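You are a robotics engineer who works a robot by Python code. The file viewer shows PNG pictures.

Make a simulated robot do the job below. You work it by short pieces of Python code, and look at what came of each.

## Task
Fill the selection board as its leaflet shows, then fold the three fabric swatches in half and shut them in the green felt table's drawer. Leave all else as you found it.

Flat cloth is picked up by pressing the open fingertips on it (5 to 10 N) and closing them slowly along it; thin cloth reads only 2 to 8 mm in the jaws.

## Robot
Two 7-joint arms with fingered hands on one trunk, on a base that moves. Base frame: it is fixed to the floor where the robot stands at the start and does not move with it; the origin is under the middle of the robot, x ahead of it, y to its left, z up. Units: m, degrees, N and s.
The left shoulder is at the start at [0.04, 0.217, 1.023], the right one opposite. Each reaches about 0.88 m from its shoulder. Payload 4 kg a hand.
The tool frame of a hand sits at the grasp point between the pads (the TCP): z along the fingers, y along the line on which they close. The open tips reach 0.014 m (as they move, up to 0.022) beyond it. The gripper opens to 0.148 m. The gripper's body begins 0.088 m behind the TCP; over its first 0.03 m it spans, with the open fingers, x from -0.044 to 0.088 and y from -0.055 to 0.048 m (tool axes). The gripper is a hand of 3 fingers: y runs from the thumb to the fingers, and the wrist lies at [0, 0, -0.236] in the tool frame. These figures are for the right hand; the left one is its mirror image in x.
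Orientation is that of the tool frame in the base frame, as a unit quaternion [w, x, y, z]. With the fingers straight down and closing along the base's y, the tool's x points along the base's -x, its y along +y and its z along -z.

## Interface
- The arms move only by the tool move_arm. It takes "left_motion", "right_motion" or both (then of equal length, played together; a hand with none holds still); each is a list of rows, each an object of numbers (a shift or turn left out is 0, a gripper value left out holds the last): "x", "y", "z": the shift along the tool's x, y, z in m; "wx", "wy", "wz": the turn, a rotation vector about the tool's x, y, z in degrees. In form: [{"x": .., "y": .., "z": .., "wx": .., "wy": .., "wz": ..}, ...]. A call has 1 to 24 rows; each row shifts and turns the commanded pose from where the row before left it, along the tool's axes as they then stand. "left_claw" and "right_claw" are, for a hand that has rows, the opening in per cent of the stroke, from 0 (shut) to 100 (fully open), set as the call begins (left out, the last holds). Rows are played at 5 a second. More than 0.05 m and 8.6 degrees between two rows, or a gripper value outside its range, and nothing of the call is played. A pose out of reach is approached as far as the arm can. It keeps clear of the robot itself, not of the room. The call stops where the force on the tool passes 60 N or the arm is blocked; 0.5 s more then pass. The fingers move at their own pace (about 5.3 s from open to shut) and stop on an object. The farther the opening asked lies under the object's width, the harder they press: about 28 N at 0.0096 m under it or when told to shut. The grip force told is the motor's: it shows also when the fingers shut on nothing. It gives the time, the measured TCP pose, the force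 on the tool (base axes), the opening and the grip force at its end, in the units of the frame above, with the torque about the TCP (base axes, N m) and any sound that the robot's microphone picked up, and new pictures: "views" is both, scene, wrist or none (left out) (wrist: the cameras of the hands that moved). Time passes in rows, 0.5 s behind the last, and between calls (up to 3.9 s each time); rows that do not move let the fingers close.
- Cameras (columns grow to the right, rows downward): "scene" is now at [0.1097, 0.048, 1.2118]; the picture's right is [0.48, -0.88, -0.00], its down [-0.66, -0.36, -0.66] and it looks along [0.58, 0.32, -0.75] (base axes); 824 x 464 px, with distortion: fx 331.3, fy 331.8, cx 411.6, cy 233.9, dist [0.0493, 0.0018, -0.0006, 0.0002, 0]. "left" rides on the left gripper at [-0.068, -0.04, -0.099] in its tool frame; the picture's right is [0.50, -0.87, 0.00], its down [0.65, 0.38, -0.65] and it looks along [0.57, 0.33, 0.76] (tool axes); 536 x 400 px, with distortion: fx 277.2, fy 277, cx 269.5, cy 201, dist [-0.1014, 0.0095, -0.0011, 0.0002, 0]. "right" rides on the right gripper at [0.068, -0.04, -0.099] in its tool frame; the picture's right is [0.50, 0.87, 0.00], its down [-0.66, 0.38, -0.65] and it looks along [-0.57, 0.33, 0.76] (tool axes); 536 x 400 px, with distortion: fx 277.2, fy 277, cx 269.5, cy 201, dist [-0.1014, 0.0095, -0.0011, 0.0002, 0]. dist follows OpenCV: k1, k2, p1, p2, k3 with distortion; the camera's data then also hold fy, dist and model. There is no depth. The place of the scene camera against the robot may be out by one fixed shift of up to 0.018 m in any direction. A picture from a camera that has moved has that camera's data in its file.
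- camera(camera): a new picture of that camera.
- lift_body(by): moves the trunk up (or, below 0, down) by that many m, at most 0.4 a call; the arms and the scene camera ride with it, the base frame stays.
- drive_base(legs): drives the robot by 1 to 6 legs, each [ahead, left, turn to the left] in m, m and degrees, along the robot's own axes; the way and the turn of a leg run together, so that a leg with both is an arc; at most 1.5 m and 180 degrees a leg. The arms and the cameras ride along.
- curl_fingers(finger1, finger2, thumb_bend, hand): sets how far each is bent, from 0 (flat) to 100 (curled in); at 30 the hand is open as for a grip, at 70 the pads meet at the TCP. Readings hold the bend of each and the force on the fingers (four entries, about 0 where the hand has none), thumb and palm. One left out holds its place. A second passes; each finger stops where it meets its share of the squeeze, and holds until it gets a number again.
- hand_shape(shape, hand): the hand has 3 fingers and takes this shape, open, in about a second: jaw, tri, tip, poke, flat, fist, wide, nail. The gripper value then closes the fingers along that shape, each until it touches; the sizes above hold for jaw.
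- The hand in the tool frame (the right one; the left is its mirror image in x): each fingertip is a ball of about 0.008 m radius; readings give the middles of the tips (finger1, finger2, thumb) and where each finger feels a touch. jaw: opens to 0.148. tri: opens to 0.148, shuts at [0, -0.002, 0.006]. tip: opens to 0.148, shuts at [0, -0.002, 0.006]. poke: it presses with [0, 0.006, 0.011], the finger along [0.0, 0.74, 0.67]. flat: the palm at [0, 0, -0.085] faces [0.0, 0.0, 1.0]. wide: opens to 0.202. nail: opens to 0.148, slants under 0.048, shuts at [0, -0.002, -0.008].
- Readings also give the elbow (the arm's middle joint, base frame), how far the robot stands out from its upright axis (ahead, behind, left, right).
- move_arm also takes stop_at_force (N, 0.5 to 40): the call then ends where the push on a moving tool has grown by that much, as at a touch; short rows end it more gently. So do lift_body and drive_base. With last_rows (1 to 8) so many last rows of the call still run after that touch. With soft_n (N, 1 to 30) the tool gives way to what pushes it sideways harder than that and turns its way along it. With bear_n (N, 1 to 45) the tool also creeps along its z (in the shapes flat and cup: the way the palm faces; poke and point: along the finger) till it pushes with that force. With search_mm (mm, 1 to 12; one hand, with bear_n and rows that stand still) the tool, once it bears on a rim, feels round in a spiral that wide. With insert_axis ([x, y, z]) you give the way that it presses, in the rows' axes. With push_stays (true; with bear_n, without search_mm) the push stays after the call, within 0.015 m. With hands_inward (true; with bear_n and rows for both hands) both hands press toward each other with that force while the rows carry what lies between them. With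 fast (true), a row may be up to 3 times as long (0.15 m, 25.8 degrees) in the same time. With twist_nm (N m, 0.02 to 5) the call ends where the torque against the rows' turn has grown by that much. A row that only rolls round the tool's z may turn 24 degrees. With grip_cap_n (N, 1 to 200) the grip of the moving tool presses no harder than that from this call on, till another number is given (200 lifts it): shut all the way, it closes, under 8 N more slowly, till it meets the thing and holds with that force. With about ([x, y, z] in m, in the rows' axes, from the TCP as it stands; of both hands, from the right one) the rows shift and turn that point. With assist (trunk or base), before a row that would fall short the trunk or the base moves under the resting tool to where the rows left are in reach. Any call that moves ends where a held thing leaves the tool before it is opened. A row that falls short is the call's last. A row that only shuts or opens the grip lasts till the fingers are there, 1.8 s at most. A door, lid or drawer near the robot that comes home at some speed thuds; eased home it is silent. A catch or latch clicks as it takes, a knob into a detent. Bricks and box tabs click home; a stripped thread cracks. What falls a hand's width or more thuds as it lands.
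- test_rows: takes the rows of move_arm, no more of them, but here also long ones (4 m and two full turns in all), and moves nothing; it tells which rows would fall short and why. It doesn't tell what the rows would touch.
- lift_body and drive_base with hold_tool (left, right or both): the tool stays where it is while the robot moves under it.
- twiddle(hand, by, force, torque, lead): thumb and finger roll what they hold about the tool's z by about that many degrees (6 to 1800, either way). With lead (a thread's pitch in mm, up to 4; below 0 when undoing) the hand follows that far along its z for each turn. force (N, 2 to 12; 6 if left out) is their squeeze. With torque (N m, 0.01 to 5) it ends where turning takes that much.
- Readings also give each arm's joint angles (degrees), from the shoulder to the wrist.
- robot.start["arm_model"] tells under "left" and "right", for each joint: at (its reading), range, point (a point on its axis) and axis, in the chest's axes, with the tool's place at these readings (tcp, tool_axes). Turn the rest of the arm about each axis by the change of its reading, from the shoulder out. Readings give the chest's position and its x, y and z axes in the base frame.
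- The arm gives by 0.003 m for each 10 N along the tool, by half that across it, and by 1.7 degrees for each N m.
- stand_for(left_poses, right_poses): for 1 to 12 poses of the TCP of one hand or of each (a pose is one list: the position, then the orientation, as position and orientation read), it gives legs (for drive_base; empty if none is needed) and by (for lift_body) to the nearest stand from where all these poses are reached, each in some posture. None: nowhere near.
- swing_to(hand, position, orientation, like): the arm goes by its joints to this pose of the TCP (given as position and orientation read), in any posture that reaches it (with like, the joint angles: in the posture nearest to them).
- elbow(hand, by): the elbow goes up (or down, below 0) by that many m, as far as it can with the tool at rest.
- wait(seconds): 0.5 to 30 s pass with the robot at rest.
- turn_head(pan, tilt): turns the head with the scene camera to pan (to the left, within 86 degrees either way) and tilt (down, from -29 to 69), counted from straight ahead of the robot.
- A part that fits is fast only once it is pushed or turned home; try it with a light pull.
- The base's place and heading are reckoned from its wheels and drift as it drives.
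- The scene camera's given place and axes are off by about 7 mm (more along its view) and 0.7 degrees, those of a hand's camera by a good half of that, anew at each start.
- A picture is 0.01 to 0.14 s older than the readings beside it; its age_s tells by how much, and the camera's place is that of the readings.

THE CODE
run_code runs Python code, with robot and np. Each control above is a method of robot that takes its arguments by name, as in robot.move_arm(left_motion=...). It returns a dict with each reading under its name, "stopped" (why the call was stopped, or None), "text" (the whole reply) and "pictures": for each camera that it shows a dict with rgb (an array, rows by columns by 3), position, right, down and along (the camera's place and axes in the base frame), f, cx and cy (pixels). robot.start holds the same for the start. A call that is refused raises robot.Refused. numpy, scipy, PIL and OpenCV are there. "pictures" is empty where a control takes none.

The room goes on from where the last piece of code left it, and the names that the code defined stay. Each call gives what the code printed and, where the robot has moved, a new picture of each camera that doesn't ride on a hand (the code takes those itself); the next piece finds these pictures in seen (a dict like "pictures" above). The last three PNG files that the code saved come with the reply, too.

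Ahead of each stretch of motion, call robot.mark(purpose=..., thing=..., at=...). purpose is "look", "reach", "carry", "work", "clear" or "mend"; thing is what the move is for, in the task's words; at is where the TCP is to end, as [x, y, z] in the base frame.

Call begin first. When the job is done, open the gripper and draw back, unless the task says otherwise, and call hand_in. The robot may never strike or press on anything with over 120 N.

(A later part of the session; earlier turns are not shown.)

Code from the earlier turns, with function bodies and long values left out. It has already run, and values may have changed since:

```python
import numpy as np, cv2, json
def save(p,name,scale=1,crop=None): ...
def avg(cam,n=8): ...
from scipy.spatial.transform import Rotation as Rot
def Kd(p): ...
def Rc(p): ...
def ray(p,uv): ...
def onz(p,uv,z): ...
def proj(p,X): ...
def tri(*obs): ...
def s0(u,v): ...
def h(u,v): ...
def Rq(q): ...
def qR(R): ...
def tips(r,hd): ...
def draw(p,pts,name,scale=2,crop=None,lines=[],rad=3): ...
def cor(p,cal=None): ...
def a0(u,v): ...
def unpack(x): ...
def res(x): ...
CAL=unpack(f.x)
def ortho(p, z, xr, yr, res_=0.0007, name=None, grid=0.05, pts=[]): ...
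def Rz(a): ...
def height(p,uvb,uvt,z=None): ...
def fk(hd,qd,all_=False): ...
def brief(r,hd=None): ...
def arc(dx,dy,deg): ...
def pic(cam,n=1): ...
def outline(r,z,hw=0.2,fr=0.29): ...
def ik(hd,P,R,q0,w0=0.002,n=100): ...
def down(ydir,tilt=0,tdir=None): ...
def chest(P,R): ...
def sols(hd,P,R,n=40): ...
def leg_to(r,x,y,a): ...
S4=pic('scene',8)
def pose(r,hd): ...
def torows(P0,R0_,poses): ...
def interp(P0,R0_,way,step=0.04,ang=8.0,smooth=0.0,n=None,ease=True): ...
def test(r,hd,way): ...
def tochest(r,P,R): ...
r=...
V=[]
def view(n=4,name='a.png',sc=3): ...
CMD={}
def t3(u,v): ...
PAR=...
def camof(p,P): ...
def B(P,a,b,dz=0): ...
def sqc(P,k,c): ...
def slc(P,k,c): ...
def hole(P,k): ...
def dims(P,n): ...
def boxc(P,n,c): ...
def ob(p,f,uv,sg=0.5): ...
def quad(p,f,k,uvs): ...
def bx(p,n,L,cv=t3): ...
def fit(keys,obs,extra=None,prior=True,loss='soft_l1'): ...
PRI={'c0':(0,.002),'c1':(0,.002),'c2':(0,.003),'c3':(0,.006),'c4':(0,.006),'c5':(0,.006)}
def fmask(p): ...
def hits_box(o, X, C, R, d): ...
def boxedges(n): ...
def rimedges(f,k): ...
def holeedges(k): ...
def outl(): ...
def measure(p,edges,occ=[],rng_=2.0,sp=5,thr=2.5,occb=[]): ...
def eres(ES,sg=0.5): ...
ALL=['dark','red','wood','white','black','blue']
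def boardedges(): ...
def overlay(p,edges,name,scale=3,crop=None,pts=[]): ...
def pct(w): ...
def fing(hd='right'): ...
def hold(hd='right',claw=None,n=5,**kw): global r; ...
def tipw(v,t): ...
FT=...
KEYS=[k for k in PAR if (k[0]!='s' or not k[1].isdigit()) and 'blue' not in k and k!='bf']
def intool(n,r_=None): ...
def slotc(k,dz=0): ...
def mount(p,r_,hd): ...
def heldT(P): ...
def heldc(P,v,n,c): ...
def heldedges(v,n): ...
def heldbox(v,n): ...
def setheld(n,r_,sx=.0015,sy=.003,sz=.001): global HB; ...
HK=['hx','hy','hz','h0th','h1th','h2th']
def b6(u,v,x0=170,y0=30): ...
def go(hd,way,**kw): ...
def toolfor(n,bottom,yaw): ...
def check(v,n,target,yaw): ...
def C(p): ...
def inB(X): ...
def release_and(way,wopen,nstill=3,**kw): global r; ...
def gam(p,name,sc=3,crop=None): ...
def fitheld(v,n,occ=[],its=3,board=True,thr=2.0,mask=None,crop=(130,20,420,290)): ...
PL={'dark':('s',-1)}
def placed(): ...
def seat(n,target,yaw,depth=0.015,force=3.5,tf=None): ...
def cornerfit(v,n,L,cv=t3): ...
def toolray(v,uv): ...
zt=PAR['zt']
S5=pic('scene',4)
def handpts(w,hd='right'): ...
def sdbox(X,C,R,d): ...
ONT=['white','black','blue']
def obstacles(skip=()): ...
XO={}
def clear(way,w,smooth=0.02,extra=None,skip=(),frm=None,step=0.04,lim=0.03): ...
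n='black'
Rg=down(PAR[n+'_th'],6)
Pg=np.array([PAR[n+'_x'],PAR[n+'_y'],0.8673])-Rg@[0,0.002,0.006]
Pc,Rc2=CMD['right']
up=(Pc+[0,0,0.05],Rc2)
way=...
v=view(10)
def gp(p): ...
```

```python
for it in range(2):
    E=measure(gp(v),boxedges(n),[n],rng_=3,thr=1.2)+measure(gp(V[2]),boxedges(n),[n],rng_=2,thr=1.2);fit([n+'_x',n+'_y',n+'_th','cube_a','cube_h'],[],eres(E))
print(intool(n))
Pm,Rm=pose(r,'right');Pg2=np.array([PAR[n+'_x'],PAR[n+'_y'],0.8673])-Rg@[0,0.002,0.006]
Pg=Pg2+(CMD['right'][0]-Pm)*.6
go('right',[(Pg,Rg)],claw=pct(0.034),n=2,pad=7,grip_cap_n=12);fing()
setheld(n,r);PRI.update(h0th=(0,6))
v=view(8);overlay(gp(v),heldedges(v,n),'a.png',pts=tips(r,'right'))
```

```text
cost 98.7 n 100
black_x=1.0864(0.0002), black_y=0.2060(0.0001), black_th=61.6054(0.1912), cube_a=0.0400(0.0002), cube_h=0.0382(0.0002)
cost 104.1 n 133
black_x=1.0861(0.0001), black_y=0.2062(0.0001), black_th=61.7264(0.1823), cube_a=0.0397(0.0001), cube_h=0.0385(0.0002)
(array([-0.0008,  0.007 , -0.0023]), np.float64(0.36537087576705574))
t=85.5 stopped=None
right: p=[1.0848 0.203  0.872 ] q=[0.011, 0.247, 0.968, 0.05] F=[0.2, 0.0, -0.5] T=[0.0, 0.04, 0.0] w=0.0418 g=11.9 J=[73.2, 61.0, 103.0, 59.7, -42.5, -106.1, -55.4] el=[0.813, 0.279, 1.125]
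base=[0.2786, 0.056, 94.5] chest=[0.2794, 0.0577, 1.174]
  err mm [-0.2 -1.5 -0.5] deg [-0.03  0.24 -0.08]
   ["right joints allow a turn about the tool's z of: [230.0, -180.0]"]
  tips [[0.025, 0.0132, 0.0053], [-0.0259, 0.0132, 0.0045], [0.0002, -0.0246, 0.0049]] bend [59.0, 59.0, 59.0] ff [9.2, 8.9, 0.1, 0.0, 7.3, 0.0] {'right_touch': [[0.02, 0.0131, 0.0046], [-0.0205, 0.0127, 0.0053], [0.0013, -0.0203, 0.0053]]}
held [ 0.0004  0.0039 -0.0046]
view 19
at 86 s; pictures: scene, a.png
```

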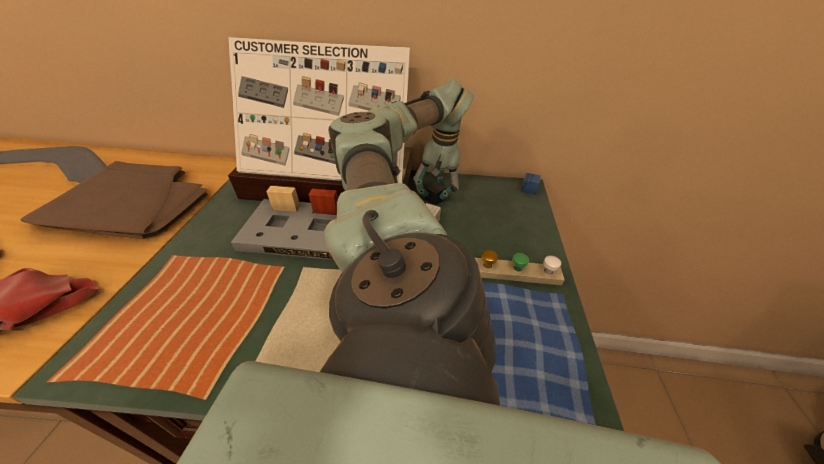

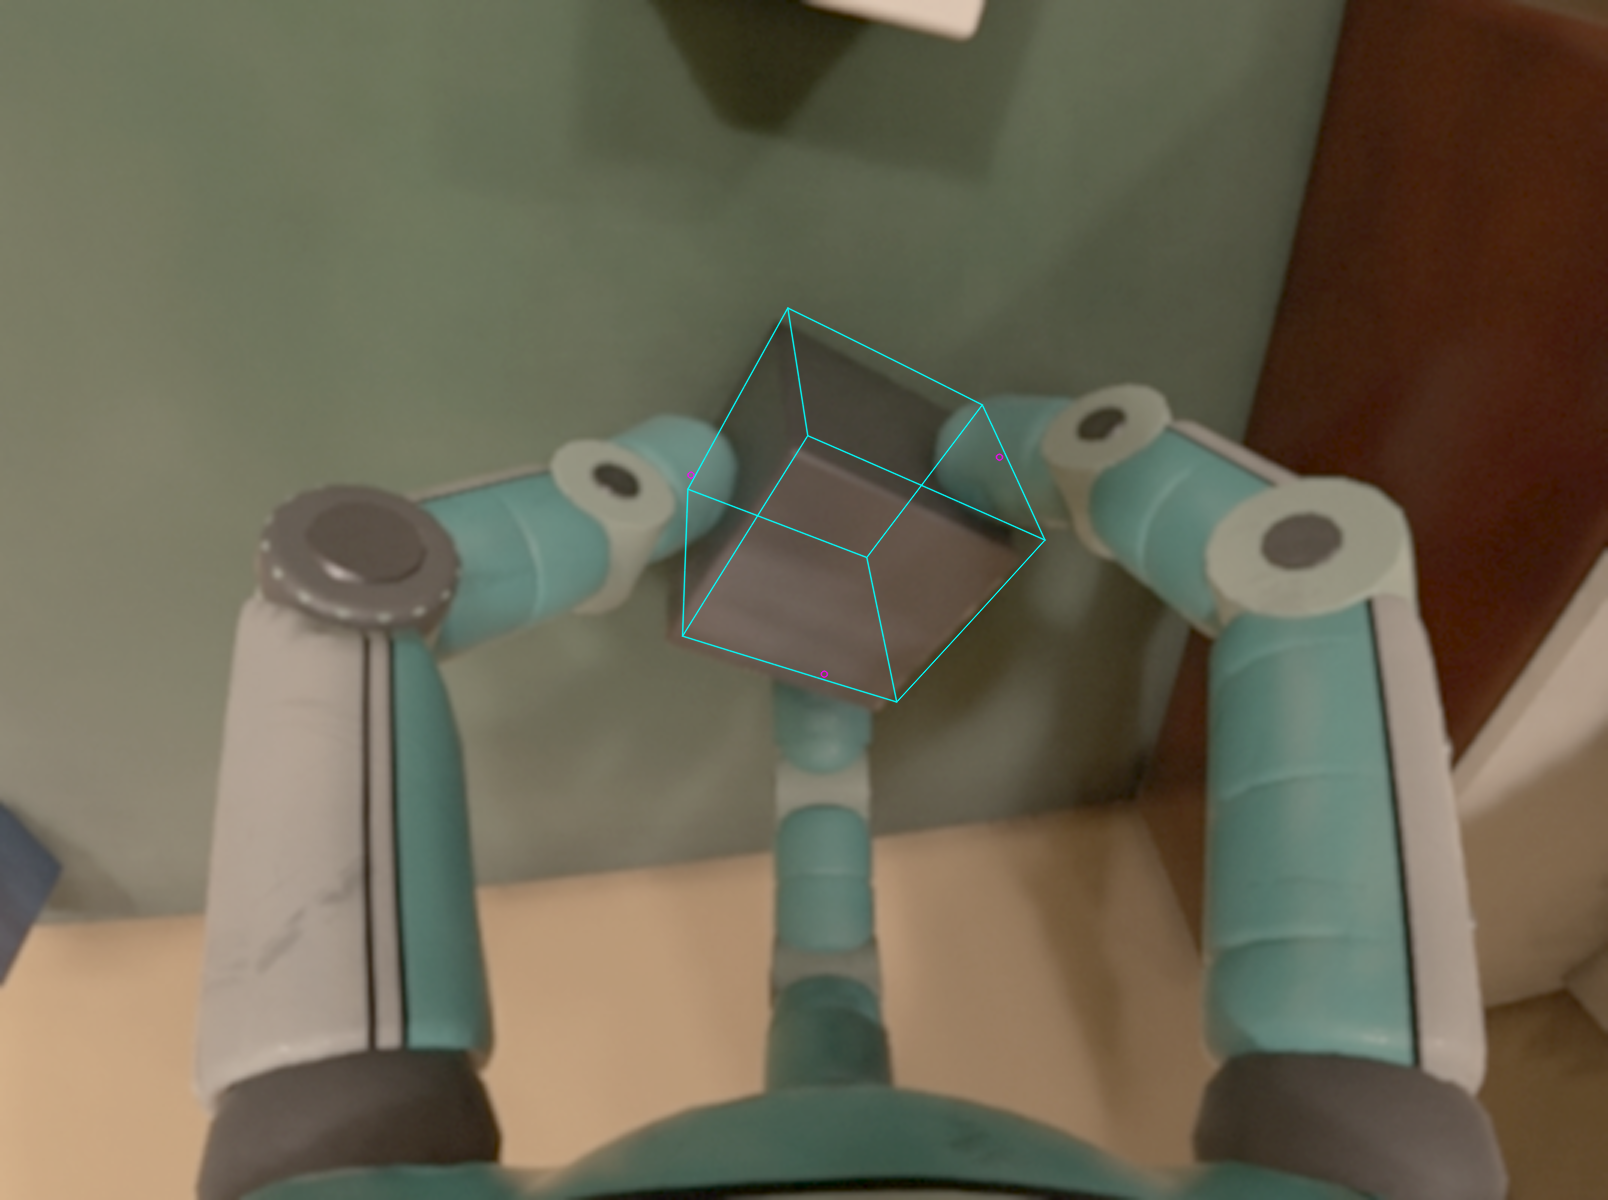

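```python
PAR.update(cube_a=0.0395,cube_h=0.0392)
PRI.update(hx=(-.0003,.001),hy=(0.0,.002))
cornerfit(v,n,[((-1,1,1),(792,447)),((1,1,1),(1022,549)),((1,-1,1),(877,710)),((-1,-1,1),(668,640)),((-1,1,0),(779,317))])
ONT.remove('black')
def sqctr(k,dz=0): return B(PAR,0,k*PAR['sp'],dz)
def cubex(): 
    t,Rh=heldT(PAR);return np.array([list(t+Rh@[a*.014,b*.014,-.033])+[.0075] for a in(-1,1) for b in(-1,1)])
Ph,Rp=toolfor(n,sqctr(-1,0.010),PAR['bth'])
way=[(Pg+[-0.004,-0.008,0.04],Rg),([1.02,0.17,0.94],down(50,6)),([0.91,0.23,0.945],down(20,5)),(Ph+[0,-0.003,0.03],Rp),(Ph,Rp)]
print(Ph);c=clear(way,0.045,smooth=0.015,extra=cubex(),skip=['table']);o=test(r,'right',way)
if c>4 and 'every row' in o['text']:
    robot.mark(purpose="carry",thing="black cube",at=(Ph-[0,0,0.025]).tolist())
    go('right',way,step=0.03,smooth=0.015);fing()
    MK=[[(190,1200),(240,590),(270,480),(550,440),(680,405),(745,450),(735,520),(640,620),(450,665),(500,1060),(520,1150),(760,1070),(770,690),(880,715),(900,1075),(1180,1150),(1205,640),(1080,540),(1000,525),(925,470),(950,400),(1160,375),(1420,500),(1490,1080),(1500,1200)]]
    v=view(8);fitheld(v,n,mask=MK);check(v,n,sqctr(-1),PAR['bth']);gam(v,'b.png',5,(130,20,420,290))
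```

```text
cost 3.4 n 22
hx=-0.0024(0.0005), hy=0.0026(0.0003), hz=-0.0044(0.0007), h0th=-0.6897(0.8731), h1th=-0.3127(0.8859), h2th=1.0187(0.6109)
[0.8926 0.3414 0.91  ]
clearance mm {'stand': (np.float64(25.2), 0, 6), 'board': (np.float64(8.7), 59, 33), 'leaflet': (np.float64(17.0), 0, 6), 'dark': (np.float64(14.6), 59, 11), 'red': (np.float64(29.7), 59, 4), 'white_t': (np.float64(22.7), 13, 34)}
every row is in reach
right fingertips at the last pose, as now bent (base frame): [[0.902, 0.368, 0.906], [0.91, 0.318, 0.906], [0.868, 0.338, 0.902]]
t=88.8 stopped=None
right: p=[0.8918 0.3399 0.9103] q=[0.028, 0.653, 0.756, 0.037] F=[0.4, 0.2, -1.7] T=[-0.05, 0.05, -0.01] w=0.0416 g=11.5 J=[87.5, 20.3, 93.6, 106.3, -51.5, -101.6, -9.2] el=[0.619, 0.454, 1.158]
base=[0.2786, 0.056, 94.5] chest=[0.2784, 0.0588, 1.1736]
  err mm [-0.8 -1.5  0.3] deg [-0.05 -0.14  0.01]
   ["right joints allow a turn about the tool's z of: [190.0, -210.0]"]
  tips [[0.0255, 0.0135, 0.0061], [-0.0262, 0.0137, 0.0056], [0.0002, -0.0246, 0.0049]] bend [59.0, 59.0, 60.0] ff [10.8, 10.5, 0.1, 0.0, 6.8, 0.0] {'right_touch': [[0.0201, 0.0127, 0.0049], [-0.02, 0.0142, 0.0053], [0.0, -0.0193, 0.0057]]}
view 20
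cost 21.6 n 84
hx=-0.0027(0.0002), hy=0.0033(0.0001), hz=-0.0049(0.0003), h0th=0.1913(0.2313), h1th=0.3059(0.1975), h2th=1.5900(0.2284)
cost 9.7 n 53
bx=0.8826(0.0002), by=0.4380(0.0001), bth=7.6107(0.0998)
bottom-target (a,b,z) mm [-1.5 -0.9 10.9] rot [ 0.6  0.8 -0.4]
at 89 s; pictures: scene, a.png, b.png
```

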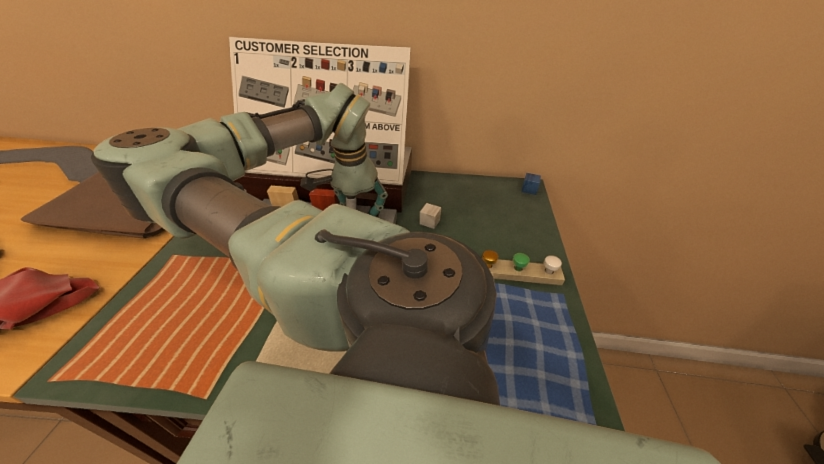

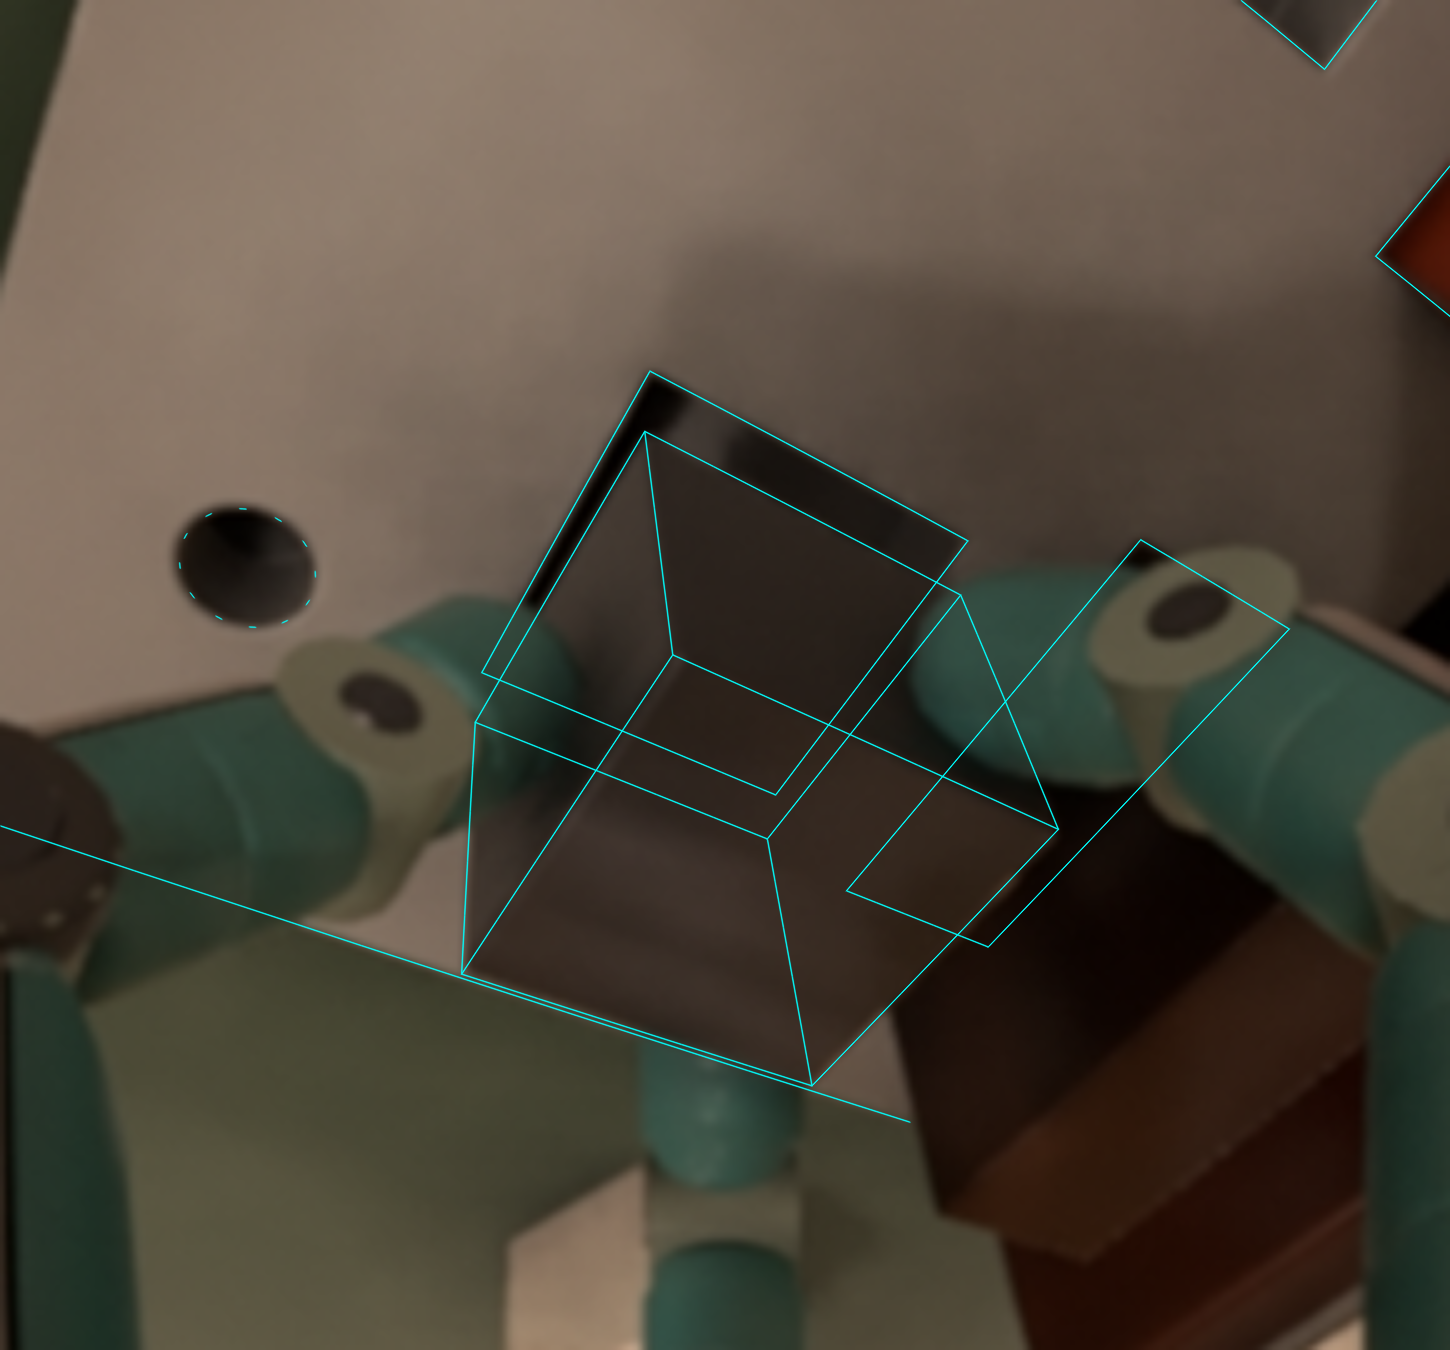

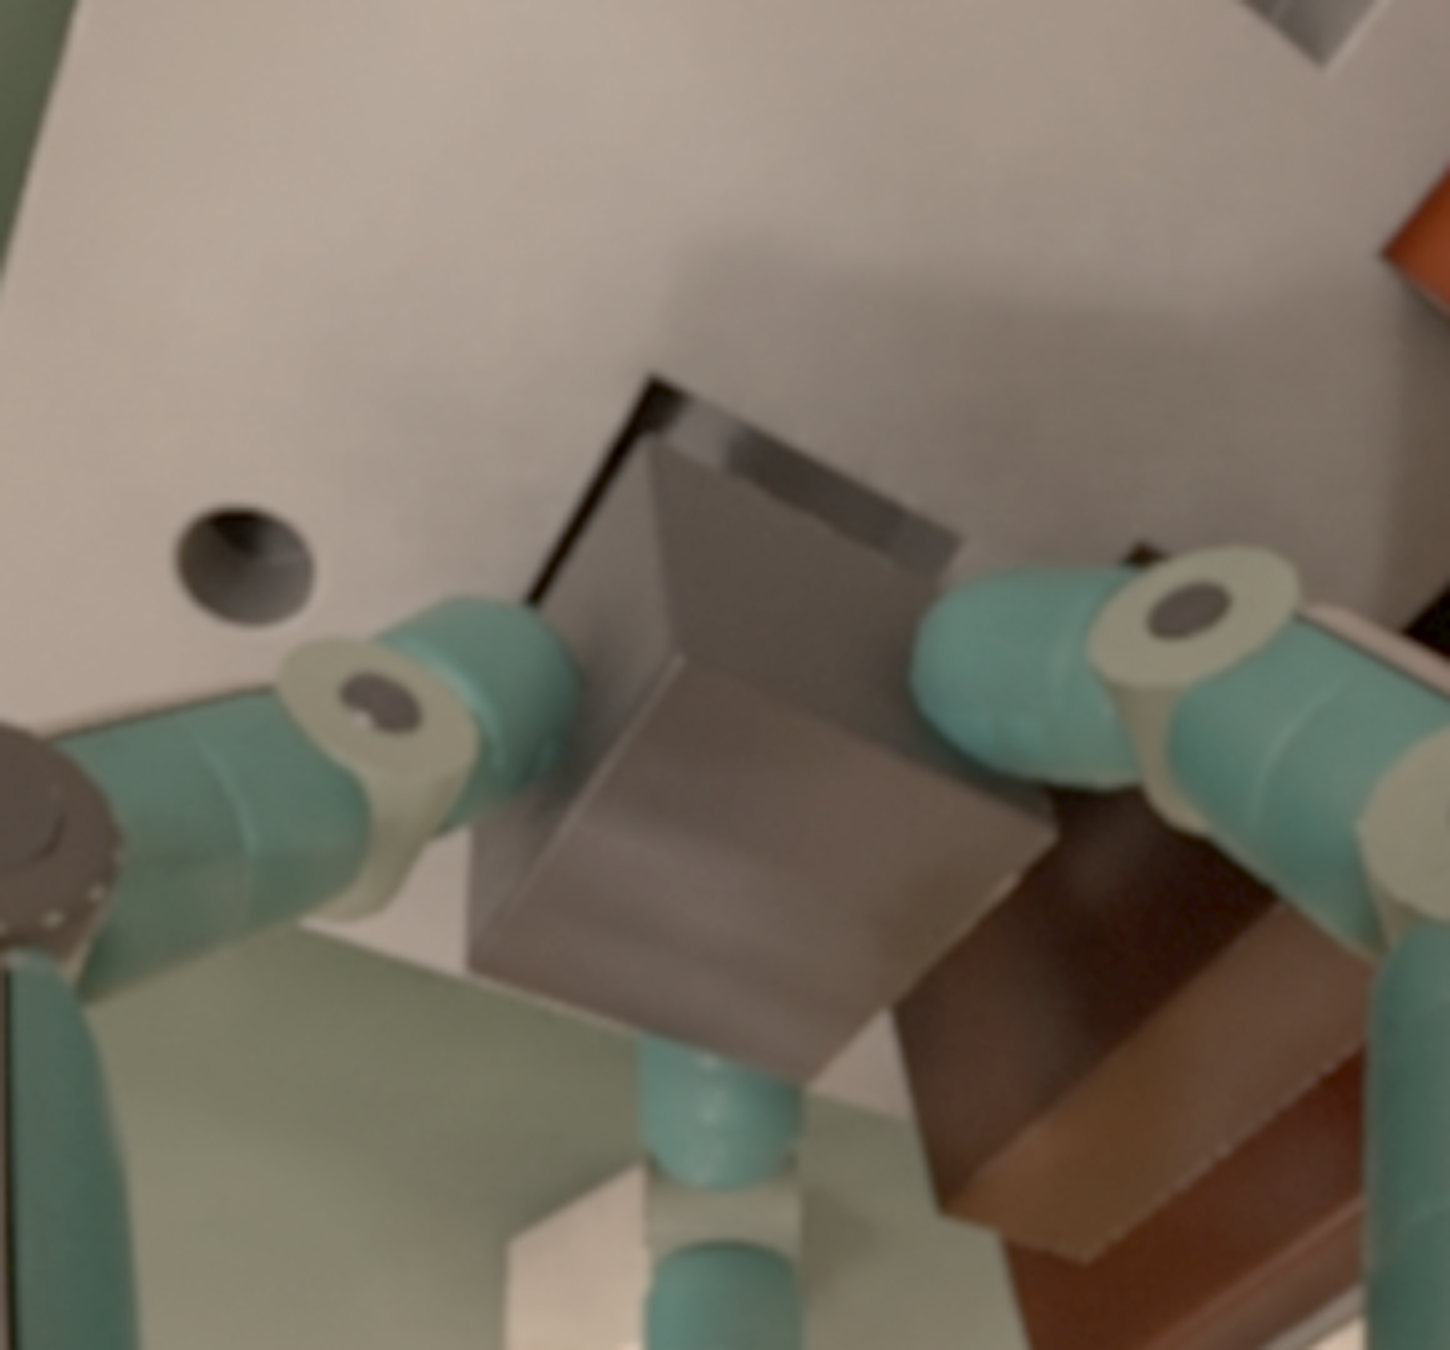

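```python
PAR['black_th']=61.5
bak=dict(PAR)
def allE():
    ES=measure(V[0],boardedges())+measure(V[1],boardedges())
    ES+=measure(V[0],boxedges('red')+boxedges('white'),ALL)+measure(V[1],boxedges('red')+boxedges('white')+boxedges('wood'),ALL)
    ES+=measure(V[2],boxedges('red')+boxedges('white')+boxedges('dark'),ALL)+measure(V[3],boxedges('dark'),ALL)+measure(V[4],boxedges('dark'),ALL,thr=1.5)+measure(V[9],boxedges('red'),ALL)+measure(V[14],boxedges('wood'),ALL)
    return ES
EA=allE()
PAR.update(black_x=1.0836,black_y=0.2039);G2=gp(V[2]);EA+=measure(G2,boxedges('black'),['black'],thr=1.5)
PAR.update(black_x=1.0857,black_y=0.2052);G18=gp(V[18]);EA+=measure(G18,boxedges('black'),['black'],rng_=3,thr=1.2)
EA+=[e for vi in (6,10,16,20) for e in measure(V[vi],sum([rimedges(sqc,k) for k in ({6:[-1],10:[0],16:[1],20:[]}[vi])],[])+sum([holeedges(k) for k in ({6:[3],10:[2],16:[1],20:[3]}[vi])],[]))]
v=V[20];EH=measure(v,heldedges(v,n),occb=[heldbox(v,n)],thr=2)
def touch(P):
    t,Rh=heldT(P);c=t+Rh@[0,0,-.0105];return np.array([(c[0]+.0002)/.00015,(c[1]-.0003)/.0003])
fE=eres(EA+EH)
PRI.update(hx=(0,.01),hy=(0,.01),hz=(-.006,.003))
KEYS=[k for k in KEYS if k not in HK]
o=fit(KEYS+HK,FT,lambda P:np.r_[touch(P),fE(P)],loss='soft_l1');print(o.fun[:14],np.std(o.fun))
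for i in range(6): CAL['right'][i]=PAR['c%d'%i]
check(v,n,sqctr(-1),PAR['bth'])
```

```text
cost 335.6 n 1548
c0=-0.0022(0.0001), c1=0.0004(0.0004), c2=-0.0027(0.0004), c3=-0.0014(0.0003), c4=-0.0073(0.0003), c5=0.0018(0.0004), zt=0.8401(0.0006), bx=0.8810(0.0001), by=0.4399(0.0001), bth=7.7379(0.0192), bh=0.0267(0.0002), sp=0.0999(0.0000), sq=0.0418(0.0001), sa=0.0519(0.0001), sl=0.0619(0.0002), st=0.0257(0.0001), ha=-0.0499(0.0001), hp=0.0800(0.0001), hr=0.0076(0.0000), bb=0.0790(0.0003), bw=0.1699(0.0001), slab_t=0.0233(0.0001), slab_w=0.0590(0.0001), slab_h=0.0689(0.0002), cube_a=0.0399(0.0001), cube_h=0.0384(0.0002), dark_x=0.9799(0.0001), dark_y=-0.0434(0.0001), dark_th=-43.4618(0.0842), red_x=0.9380(0.0001), red_y=0.1033(0.0001), red_th=-35.4316(0.0878), wood_x=1.1671(0.0001), wood_y=0.1146(0.0001), wood_th=19.0043(0.1212), white_x=0.9893(0.0001), white_y=0.1974(0.0001), white_th=-11.4520(0.2193), black_x=1.0842(0.0001), black_y=0.2062(0.0001), black_th=61.8106(0.1791), hx=-0.0008(0.0002), hy=0.0025(0.0002), hz=-0.0064(0.0006), h0th=0.3441(0.2044), h1th=0.7916(0.1911), h2th=1.6818(0.1929)
[-4.7564 -0.5515 -5.3113 -0.15   -1.7631  2.1407  0.4847  2.2021 -1.9455  1.2883  0.6404  1.3428 -2.7581  3.645 ] 0.8376653995991282
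bottom-target (a,b,z) mm [-1.4 -0.7 11.8] rot [ 1.1  0.9 -0.6]
at 89 s; pictures: none, as the robot has not moved
```

```python
EB=measure(v,boardedges(),occb=[heldbox(v,n)]+placed(),rng_=2.5);fit(['bx','by'],[],eres(EB),loss='cauchy');check(v,n,sqctr(-1),PAR['bth'])
seat(n,sqctr(-1),PAR['bth'])
v=view(4);check(v,n,sqctr(-1),PAR['bth']);gam(v,'a.png',5,(130,20,420,290))
```

```text
cost 10.7 n 52
bx=0.8812(0.0001), by=0.4398(0.0001)
bottom-target (a,b,z) mm [-1.6 -0.6 11.8] rot [ 1.1  0.9 -0.6]
t=91.1 stopped=stopped in row 8 (right hand): the force on the tool changed by as much as was asked; the commanded pose now lies on the row's line, as far along as the tool got
right: p=[0.8927 0.341  0.8842] q=[0.038, 0.65, 0.758, 0.035] F=[-0.3, 0.1, -2.0] T=[-0.01, -0.03, 0.0] w=0.042 g=12.1 J=[83.7, 19.5, 95.8, 105.6, -48.9, -100.1, -9.3] el=[0.615, 0.453, 1.134]
base=[0.2786, 0.056, 94.5] chest=[0.2784, 0.0589, 1.1727]
  err mm [-0.6 -1.2  4.7] deg [ 0.03  0.33 -0.25]
   ["right joints allow a turn about the tool's z of: [190.0, -220.0]", "stopped in row 8 (right hand): the force on the tool changed by as much as was asked; the commanded pose now lies on the row's line, as far along as the tool got"]
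  tips [[0.0252, 0.0137, 0.0042], [-0.0255, 0.0144, 0.0057], [-0.0003, -0.0246, 0.0044]] bend [59.0, 59.0, 60.0] ff [11.9, 11.2, 0.0, 0.0, 6.1, 0.0] {'right_touch': [[0.0197, 0.0137, 0.0054], [-0.0207, 0.0148, 0.0049], [0.0001, -0.0187, 0.005]]}
view 21
bottom-target (a,b,z) mm [ -0.2  -0.2 -14.3] rot [ 0.1  0.3 -0.2]
at 91 s; pictures: scene, a.png
```

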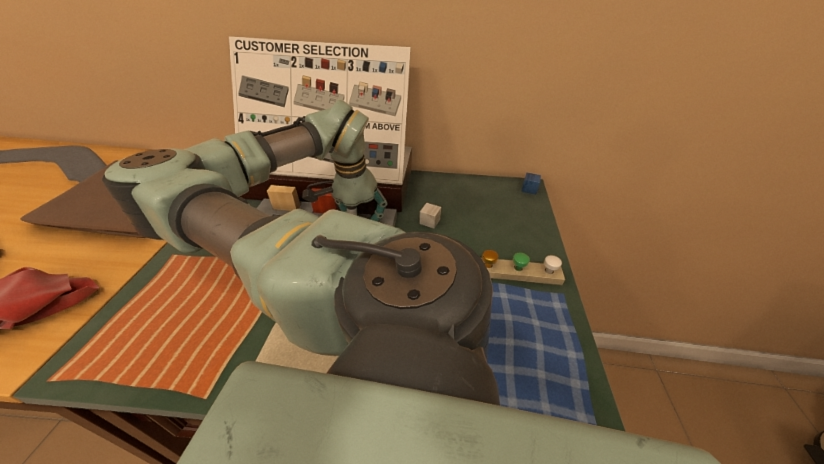

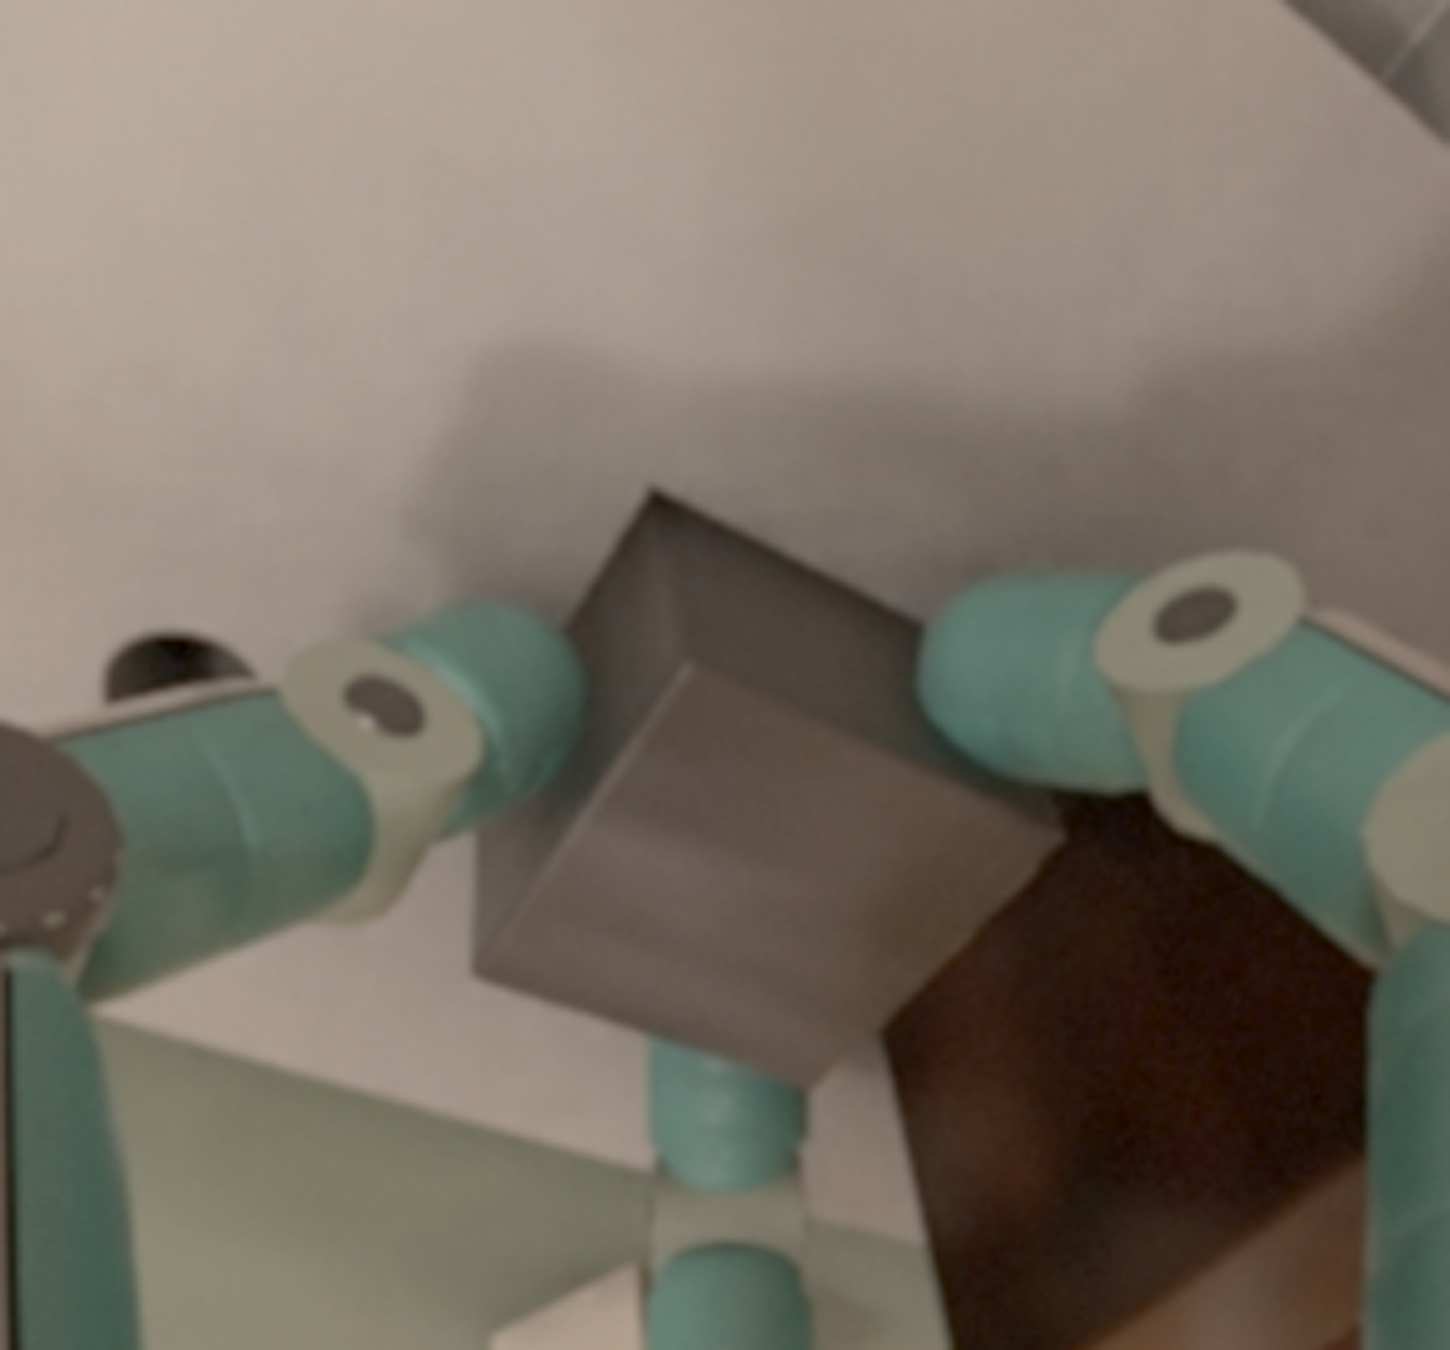

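```python
PL['black']=('c',-1)
Pm,Rm=pose(r,'right');CMD['right']=(Pm+(CMD['right'][0]-Pm)*.3,CMD['right'][1])
ESc=measure(S4,sum([boxedges(m) for m in ('dark','red','wood','white')],[]),ALL,rng_=1.5);fit(['s%d'%i for i in range(6)],[],eres(ESc))
E=measure(V[14],boxedges('blue'),['blue'],rng_=3)+measure(V[1],boxedges('blue'),['blue'])+measure(S4,boxedges('blue'),['blue'],rng_=1.5);fit(['blue_x','blue_y','blue_th'],[],eres(E))
n='blue'
def cubegrasp(n,tilt,below=0.0065):
    Rg=down(PAR[n+'_th'],tilt);u=Rz(PAR[n+'_th'])@[1,0,0]
    F=np.array([PAR[n+'_x'],PAR[n+'_y'],0.8795-below])+u*(0.038*np.cos(np.radians(tilt))-0.0245)  # between the two fingertips
    return F-Rg@[0,0.0138,0.005],Rg
for tilt in (18,19,20,21,22):
    Pg,Rg=cubegrasp(n,tilt);print(tilt,Pg,Pg+Rg@[0,-.0246,.005]);test(r,'right',[([.9,.3,.94],down(7,6)),(Pg+[0,0,.04],Rg),(Pg,Rg)])
```

```text
cost 17.0 n 110
s0=-0.0008(0.0025), s1=0.0037(0.0022), s2=-0.0023(0.0015), s3=0.0061(0.0027), s4=0.0035(0.0031), s5=-0.0014(0.0021)
cost 15.1 n 83
blue_x=1.2000(0.0002), blue_y=-0.0433(0.0002), blue_th=-7.1850(0.4091)
18 [ 1.197  -0.0429  0.8735] [ 1.1753 -0.0402  0.8611]
right hand would fall short: row 2, 3 (row 2: the arm is stretched; short by 0.006 m and 0.0 degrees; no clear posture reaches the last pose from here; it does with the base -0.071 m ahead and -0.071 to the left; it does with the tool turned by [-4.0, -30.0, 0.0] degrees about the base axes; with assist the robot looks for a place from which the rows are in reach)
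right fingertips at the last pose, as now bent (base frame): [[1.217, -0.018, 0.875], [1.212, -0.069, 0.875], [1.178, -0.039, 0.864]]
19 [ 1.1968 -0.0429  0.8732] [ 1.1753 -0.0402  0.8605]
right hand would fall short: row 3 (row 3: the arm is stretched; short by 0.019 m and 0.0 degrees; the last pose is in reach with the trunk moved by -0.05 m; with assist the robot looks for a place from which the rows are in reach)
right fingertips at the last pose, as now bent (base frame): [[1.217, -0.018, 0.875], [1.212, -0.069, 0.875], [1.178, -0.039, 0.863]]
20 [ 1.1966 -0.0429  0.873 ] [ 1.1754 -0.0402  0.8599]
every row is in reach
right fingertips at the last pose, as now bent (base frame): [[1.217, -0.018, 0.875], [1.211, -0.069, 0.875], [1.178, -0.039, 0.863]]
21 [ 1.1964 -0.0429  0.8727] [ 1.1754 -0.0402  0.8592]
every row is in reach
right fingertips at the last pose, as now bent (base frame): [[1.216, -0.018, 0.875], [1.211, -0.069, 0.875], [1.178, -0.039, 0.862]]
22 [ 1.1961 -0.0428  0.8725] [ 1.1754 -0.0402  0.8586]
every row is in reach
right fingertips at the last pose, as now bent (base frame): [[1.216, -0.018, 0.875], [1.211, -0.069, 0.875], [1.178, -0.039, 0.862]]
at 91 s; pictures: scene
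```

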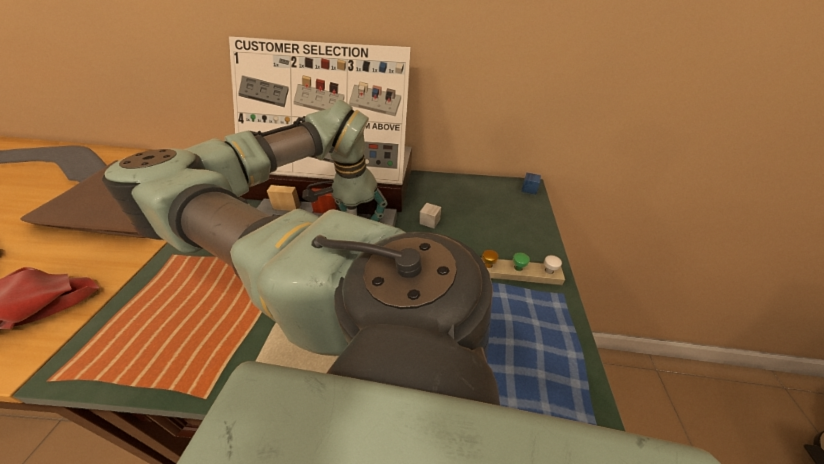

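```python
Pg,Rg=cubegrasp(n,21.5)
Pc,Rc2=CMD['right'];up=(Pc+[-0.003,0,0.04],Rc2)
way=[([0.89,0.25,0.935],down(5,8)),([1.0,0.08,0.935],down(-3,15)),(Pg+[-0.02,0,0.048],Rg),(Pg+[-0.004,0,0.022],Rg),(Pg,Rg)]
c1=clear([up],0.062);c2=clear(way,0.064,frm=up,smooth=0.012);o=test(r,'right',[up]+way)
if c2>2.5 and 'every row' in o['text']:
    robot.mark(purpose="clear",thing="black cube",at=up[0].tolist())
    release_and([(Pc+[0,0,0.003],Rc2),up],0.062,nstill=2,step=0.012,smooth=0)
    robot.mark(purpose="reach",thing="blue cube",at=Pg.tolist())
    go('right',way,step=0.035,smooth=0.012,claw=pct(0.066))
    v=view(10);v['mask']=V[4]['mask']
    for it in range(2):
        E=measure(v,boxedges(n),[n],rng_=4-2*it,thr=1.2);fit([n+'_x',n+'_y',n+'_th'],[],eres(E))
    print(intool(n),cubegrasp(n,21.5)[0]-pose(r,'right')[0])
    overlay(gp(v),boxedges(n),'a.png',pts=tips(r,'right'))
```

```text
clearance mm {'board': (np.float64(-0.6), 0, 18), 'table': (np.float64(26.2), 0, 18), 'dark': (np.float64(11.9), 0, 11), 'red': (np.float64(16.3), 0, 6), 'black': (np.float64(4.1), 13, 9)}
clearance mm {'table': (np.float64(3.8), 59, 18), 'dark': (np.float64(17.5), 0, 1), 'black': (np.float64(23.2), 0, 0), 'blue_t': (np.float64(6.2), 59, 0)}
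every row is in reach
right fingertips at the last pose, as now bent (base frame): [[1.216, -0.018, 0.875], [1.211, -0.069, 0.876], [1.178, -0.039, 0.862]]
7 rows
t=94.5 stopped=None
right: p=[0.8903 0.341  0.9236] q=[0.039, 0.65, 0.758, 0.036] F=[0.4, -0.5, -0.5] T=[0.07, 0.06, 0.02] w=0.0614 g=0.1 J=[87.9, 19.3, 91.3, 106.8, -52.3, -102.8, -8.6] el=[0.614, 0.456, 1.161]
base=[0.2786, 0.056, 94.5] chest=[0.2779, 0.0587, 1.1727]
  err mm [ 0.4 -0.4 -0.6] deg [ 0.04  0.16 -0.25]
t=99.4 stopped=None
right: p=[ 1.196  -0.0427  0.8726] q=[0.141, 0.737, 0.65, 0.121] F=[0.0, -0.6, 0.1] T=[0.07, -0.02, 0.03] w=0.0642 g=0.0 J=[96.3, 98.2, 117.8, 26.0, -95.6, -64.2, -4.6] el=[0.854, 0.062, 1.151]
base=[0.2786, 0.056, 94.5] chest=[0.2794, 0.0565, 1.1726]
  err mm [-0.2  0.1  0. ] deg [-0.27  0.12 -0.05]
   ["right joints allow a turn about the tool's z of: [170.0, -160.0]"]
view 22
cost 64.6 n 106
blue_x=1.2003(0.0001), blue_y=-0.0435(0.0001), blue_th=-6.2642(0.1554)
cost 47.3 n 104
blue_x=1.2003(0.0001), blue_y=-0.0435(0.0001), blue_th=-6.2983(0.1510)
(array([-0.0003,  0.0062, -0.0038]), np.float64(0.822594760236746)) [ 0.0005 -0.0004 -0.    ]
at 99 s; pictures: scene, a.png
```

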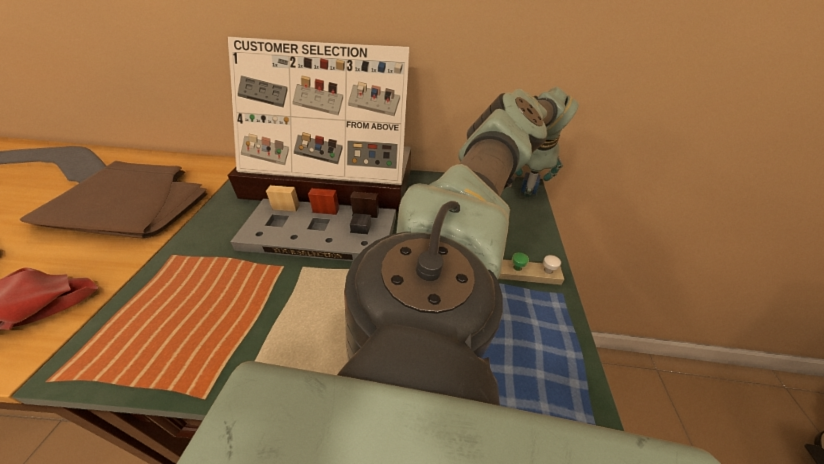

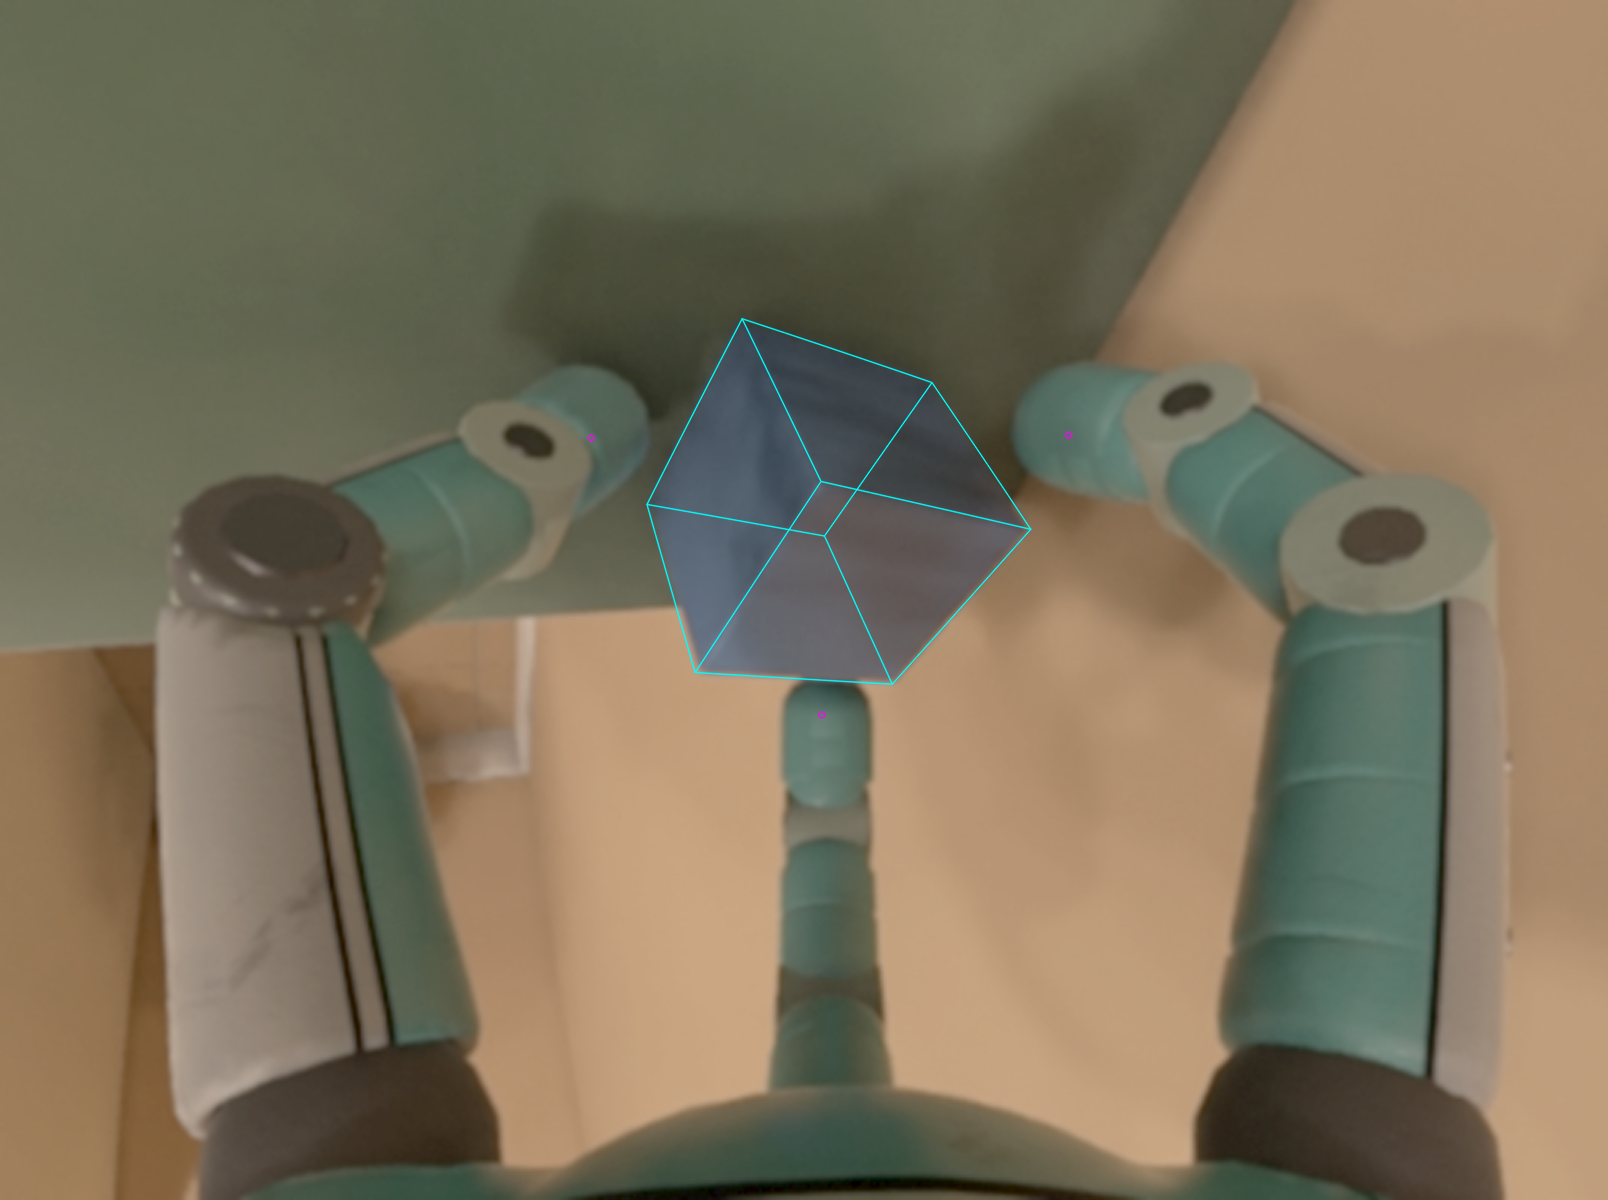

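```python
hold(claw=pct(0.034),n=8,grip_cap_n=12)
setheld(n,r,sx=.002,sy=.003,sz=.002);PRI.update(h0th=(0,8))
v=view(8);fitheld(v,n,mask=MK,board=False,thr=1.5)
overlay(gp(v),heldedges(v,n),'a.png',pts=tips(r,'right'))
```

```text
t=101.7 stopped=None
right: p=[ 1.1961 -0.0429  0.8721] q=[0.14, 0.738, 0.649, 0.121] F=[0.7, -0.4, 0.1] T=[0.03, 0.11, 0.0] w=0.0414 g=12.0 J=[96.4, 98.2, 117.8, 26.0, -95.6, -64.2, -4.6] el=[0.854, 0.062, 1.151]
base=[0.2786, 0.056, 94.5] chest=[0.2797, 0.0562, 1.1726]
  tips [[0.0246, 0.0126, 0.0051], [-0.0253, 0.0142, 0.0047], [0.0001, -0.0253, 0.006]] bend [59.0, 59.0, 60.0] ff [9.3, 9.8, 0.0, 0.0, 7.6, 0.0] {'right_touch': [[0.0203, 0.0125, 0.0047], [-0.0206, 0.0137, 0.0048], [-0.0004, -0.0193, 0.007]]}
held [-0.0001  0.0063 -0.0044]
view 23
cost 20.3 n 94
hx=-0.0009(0.0002), hy=0.0061(0.0001), hz=-0.0047(0.0002), h0th=-0.5364(0.2318), h1th=0.1469(0.2082), h2th=1.0986(0.2397)
at 102 s; pictures: scene, a.png
```

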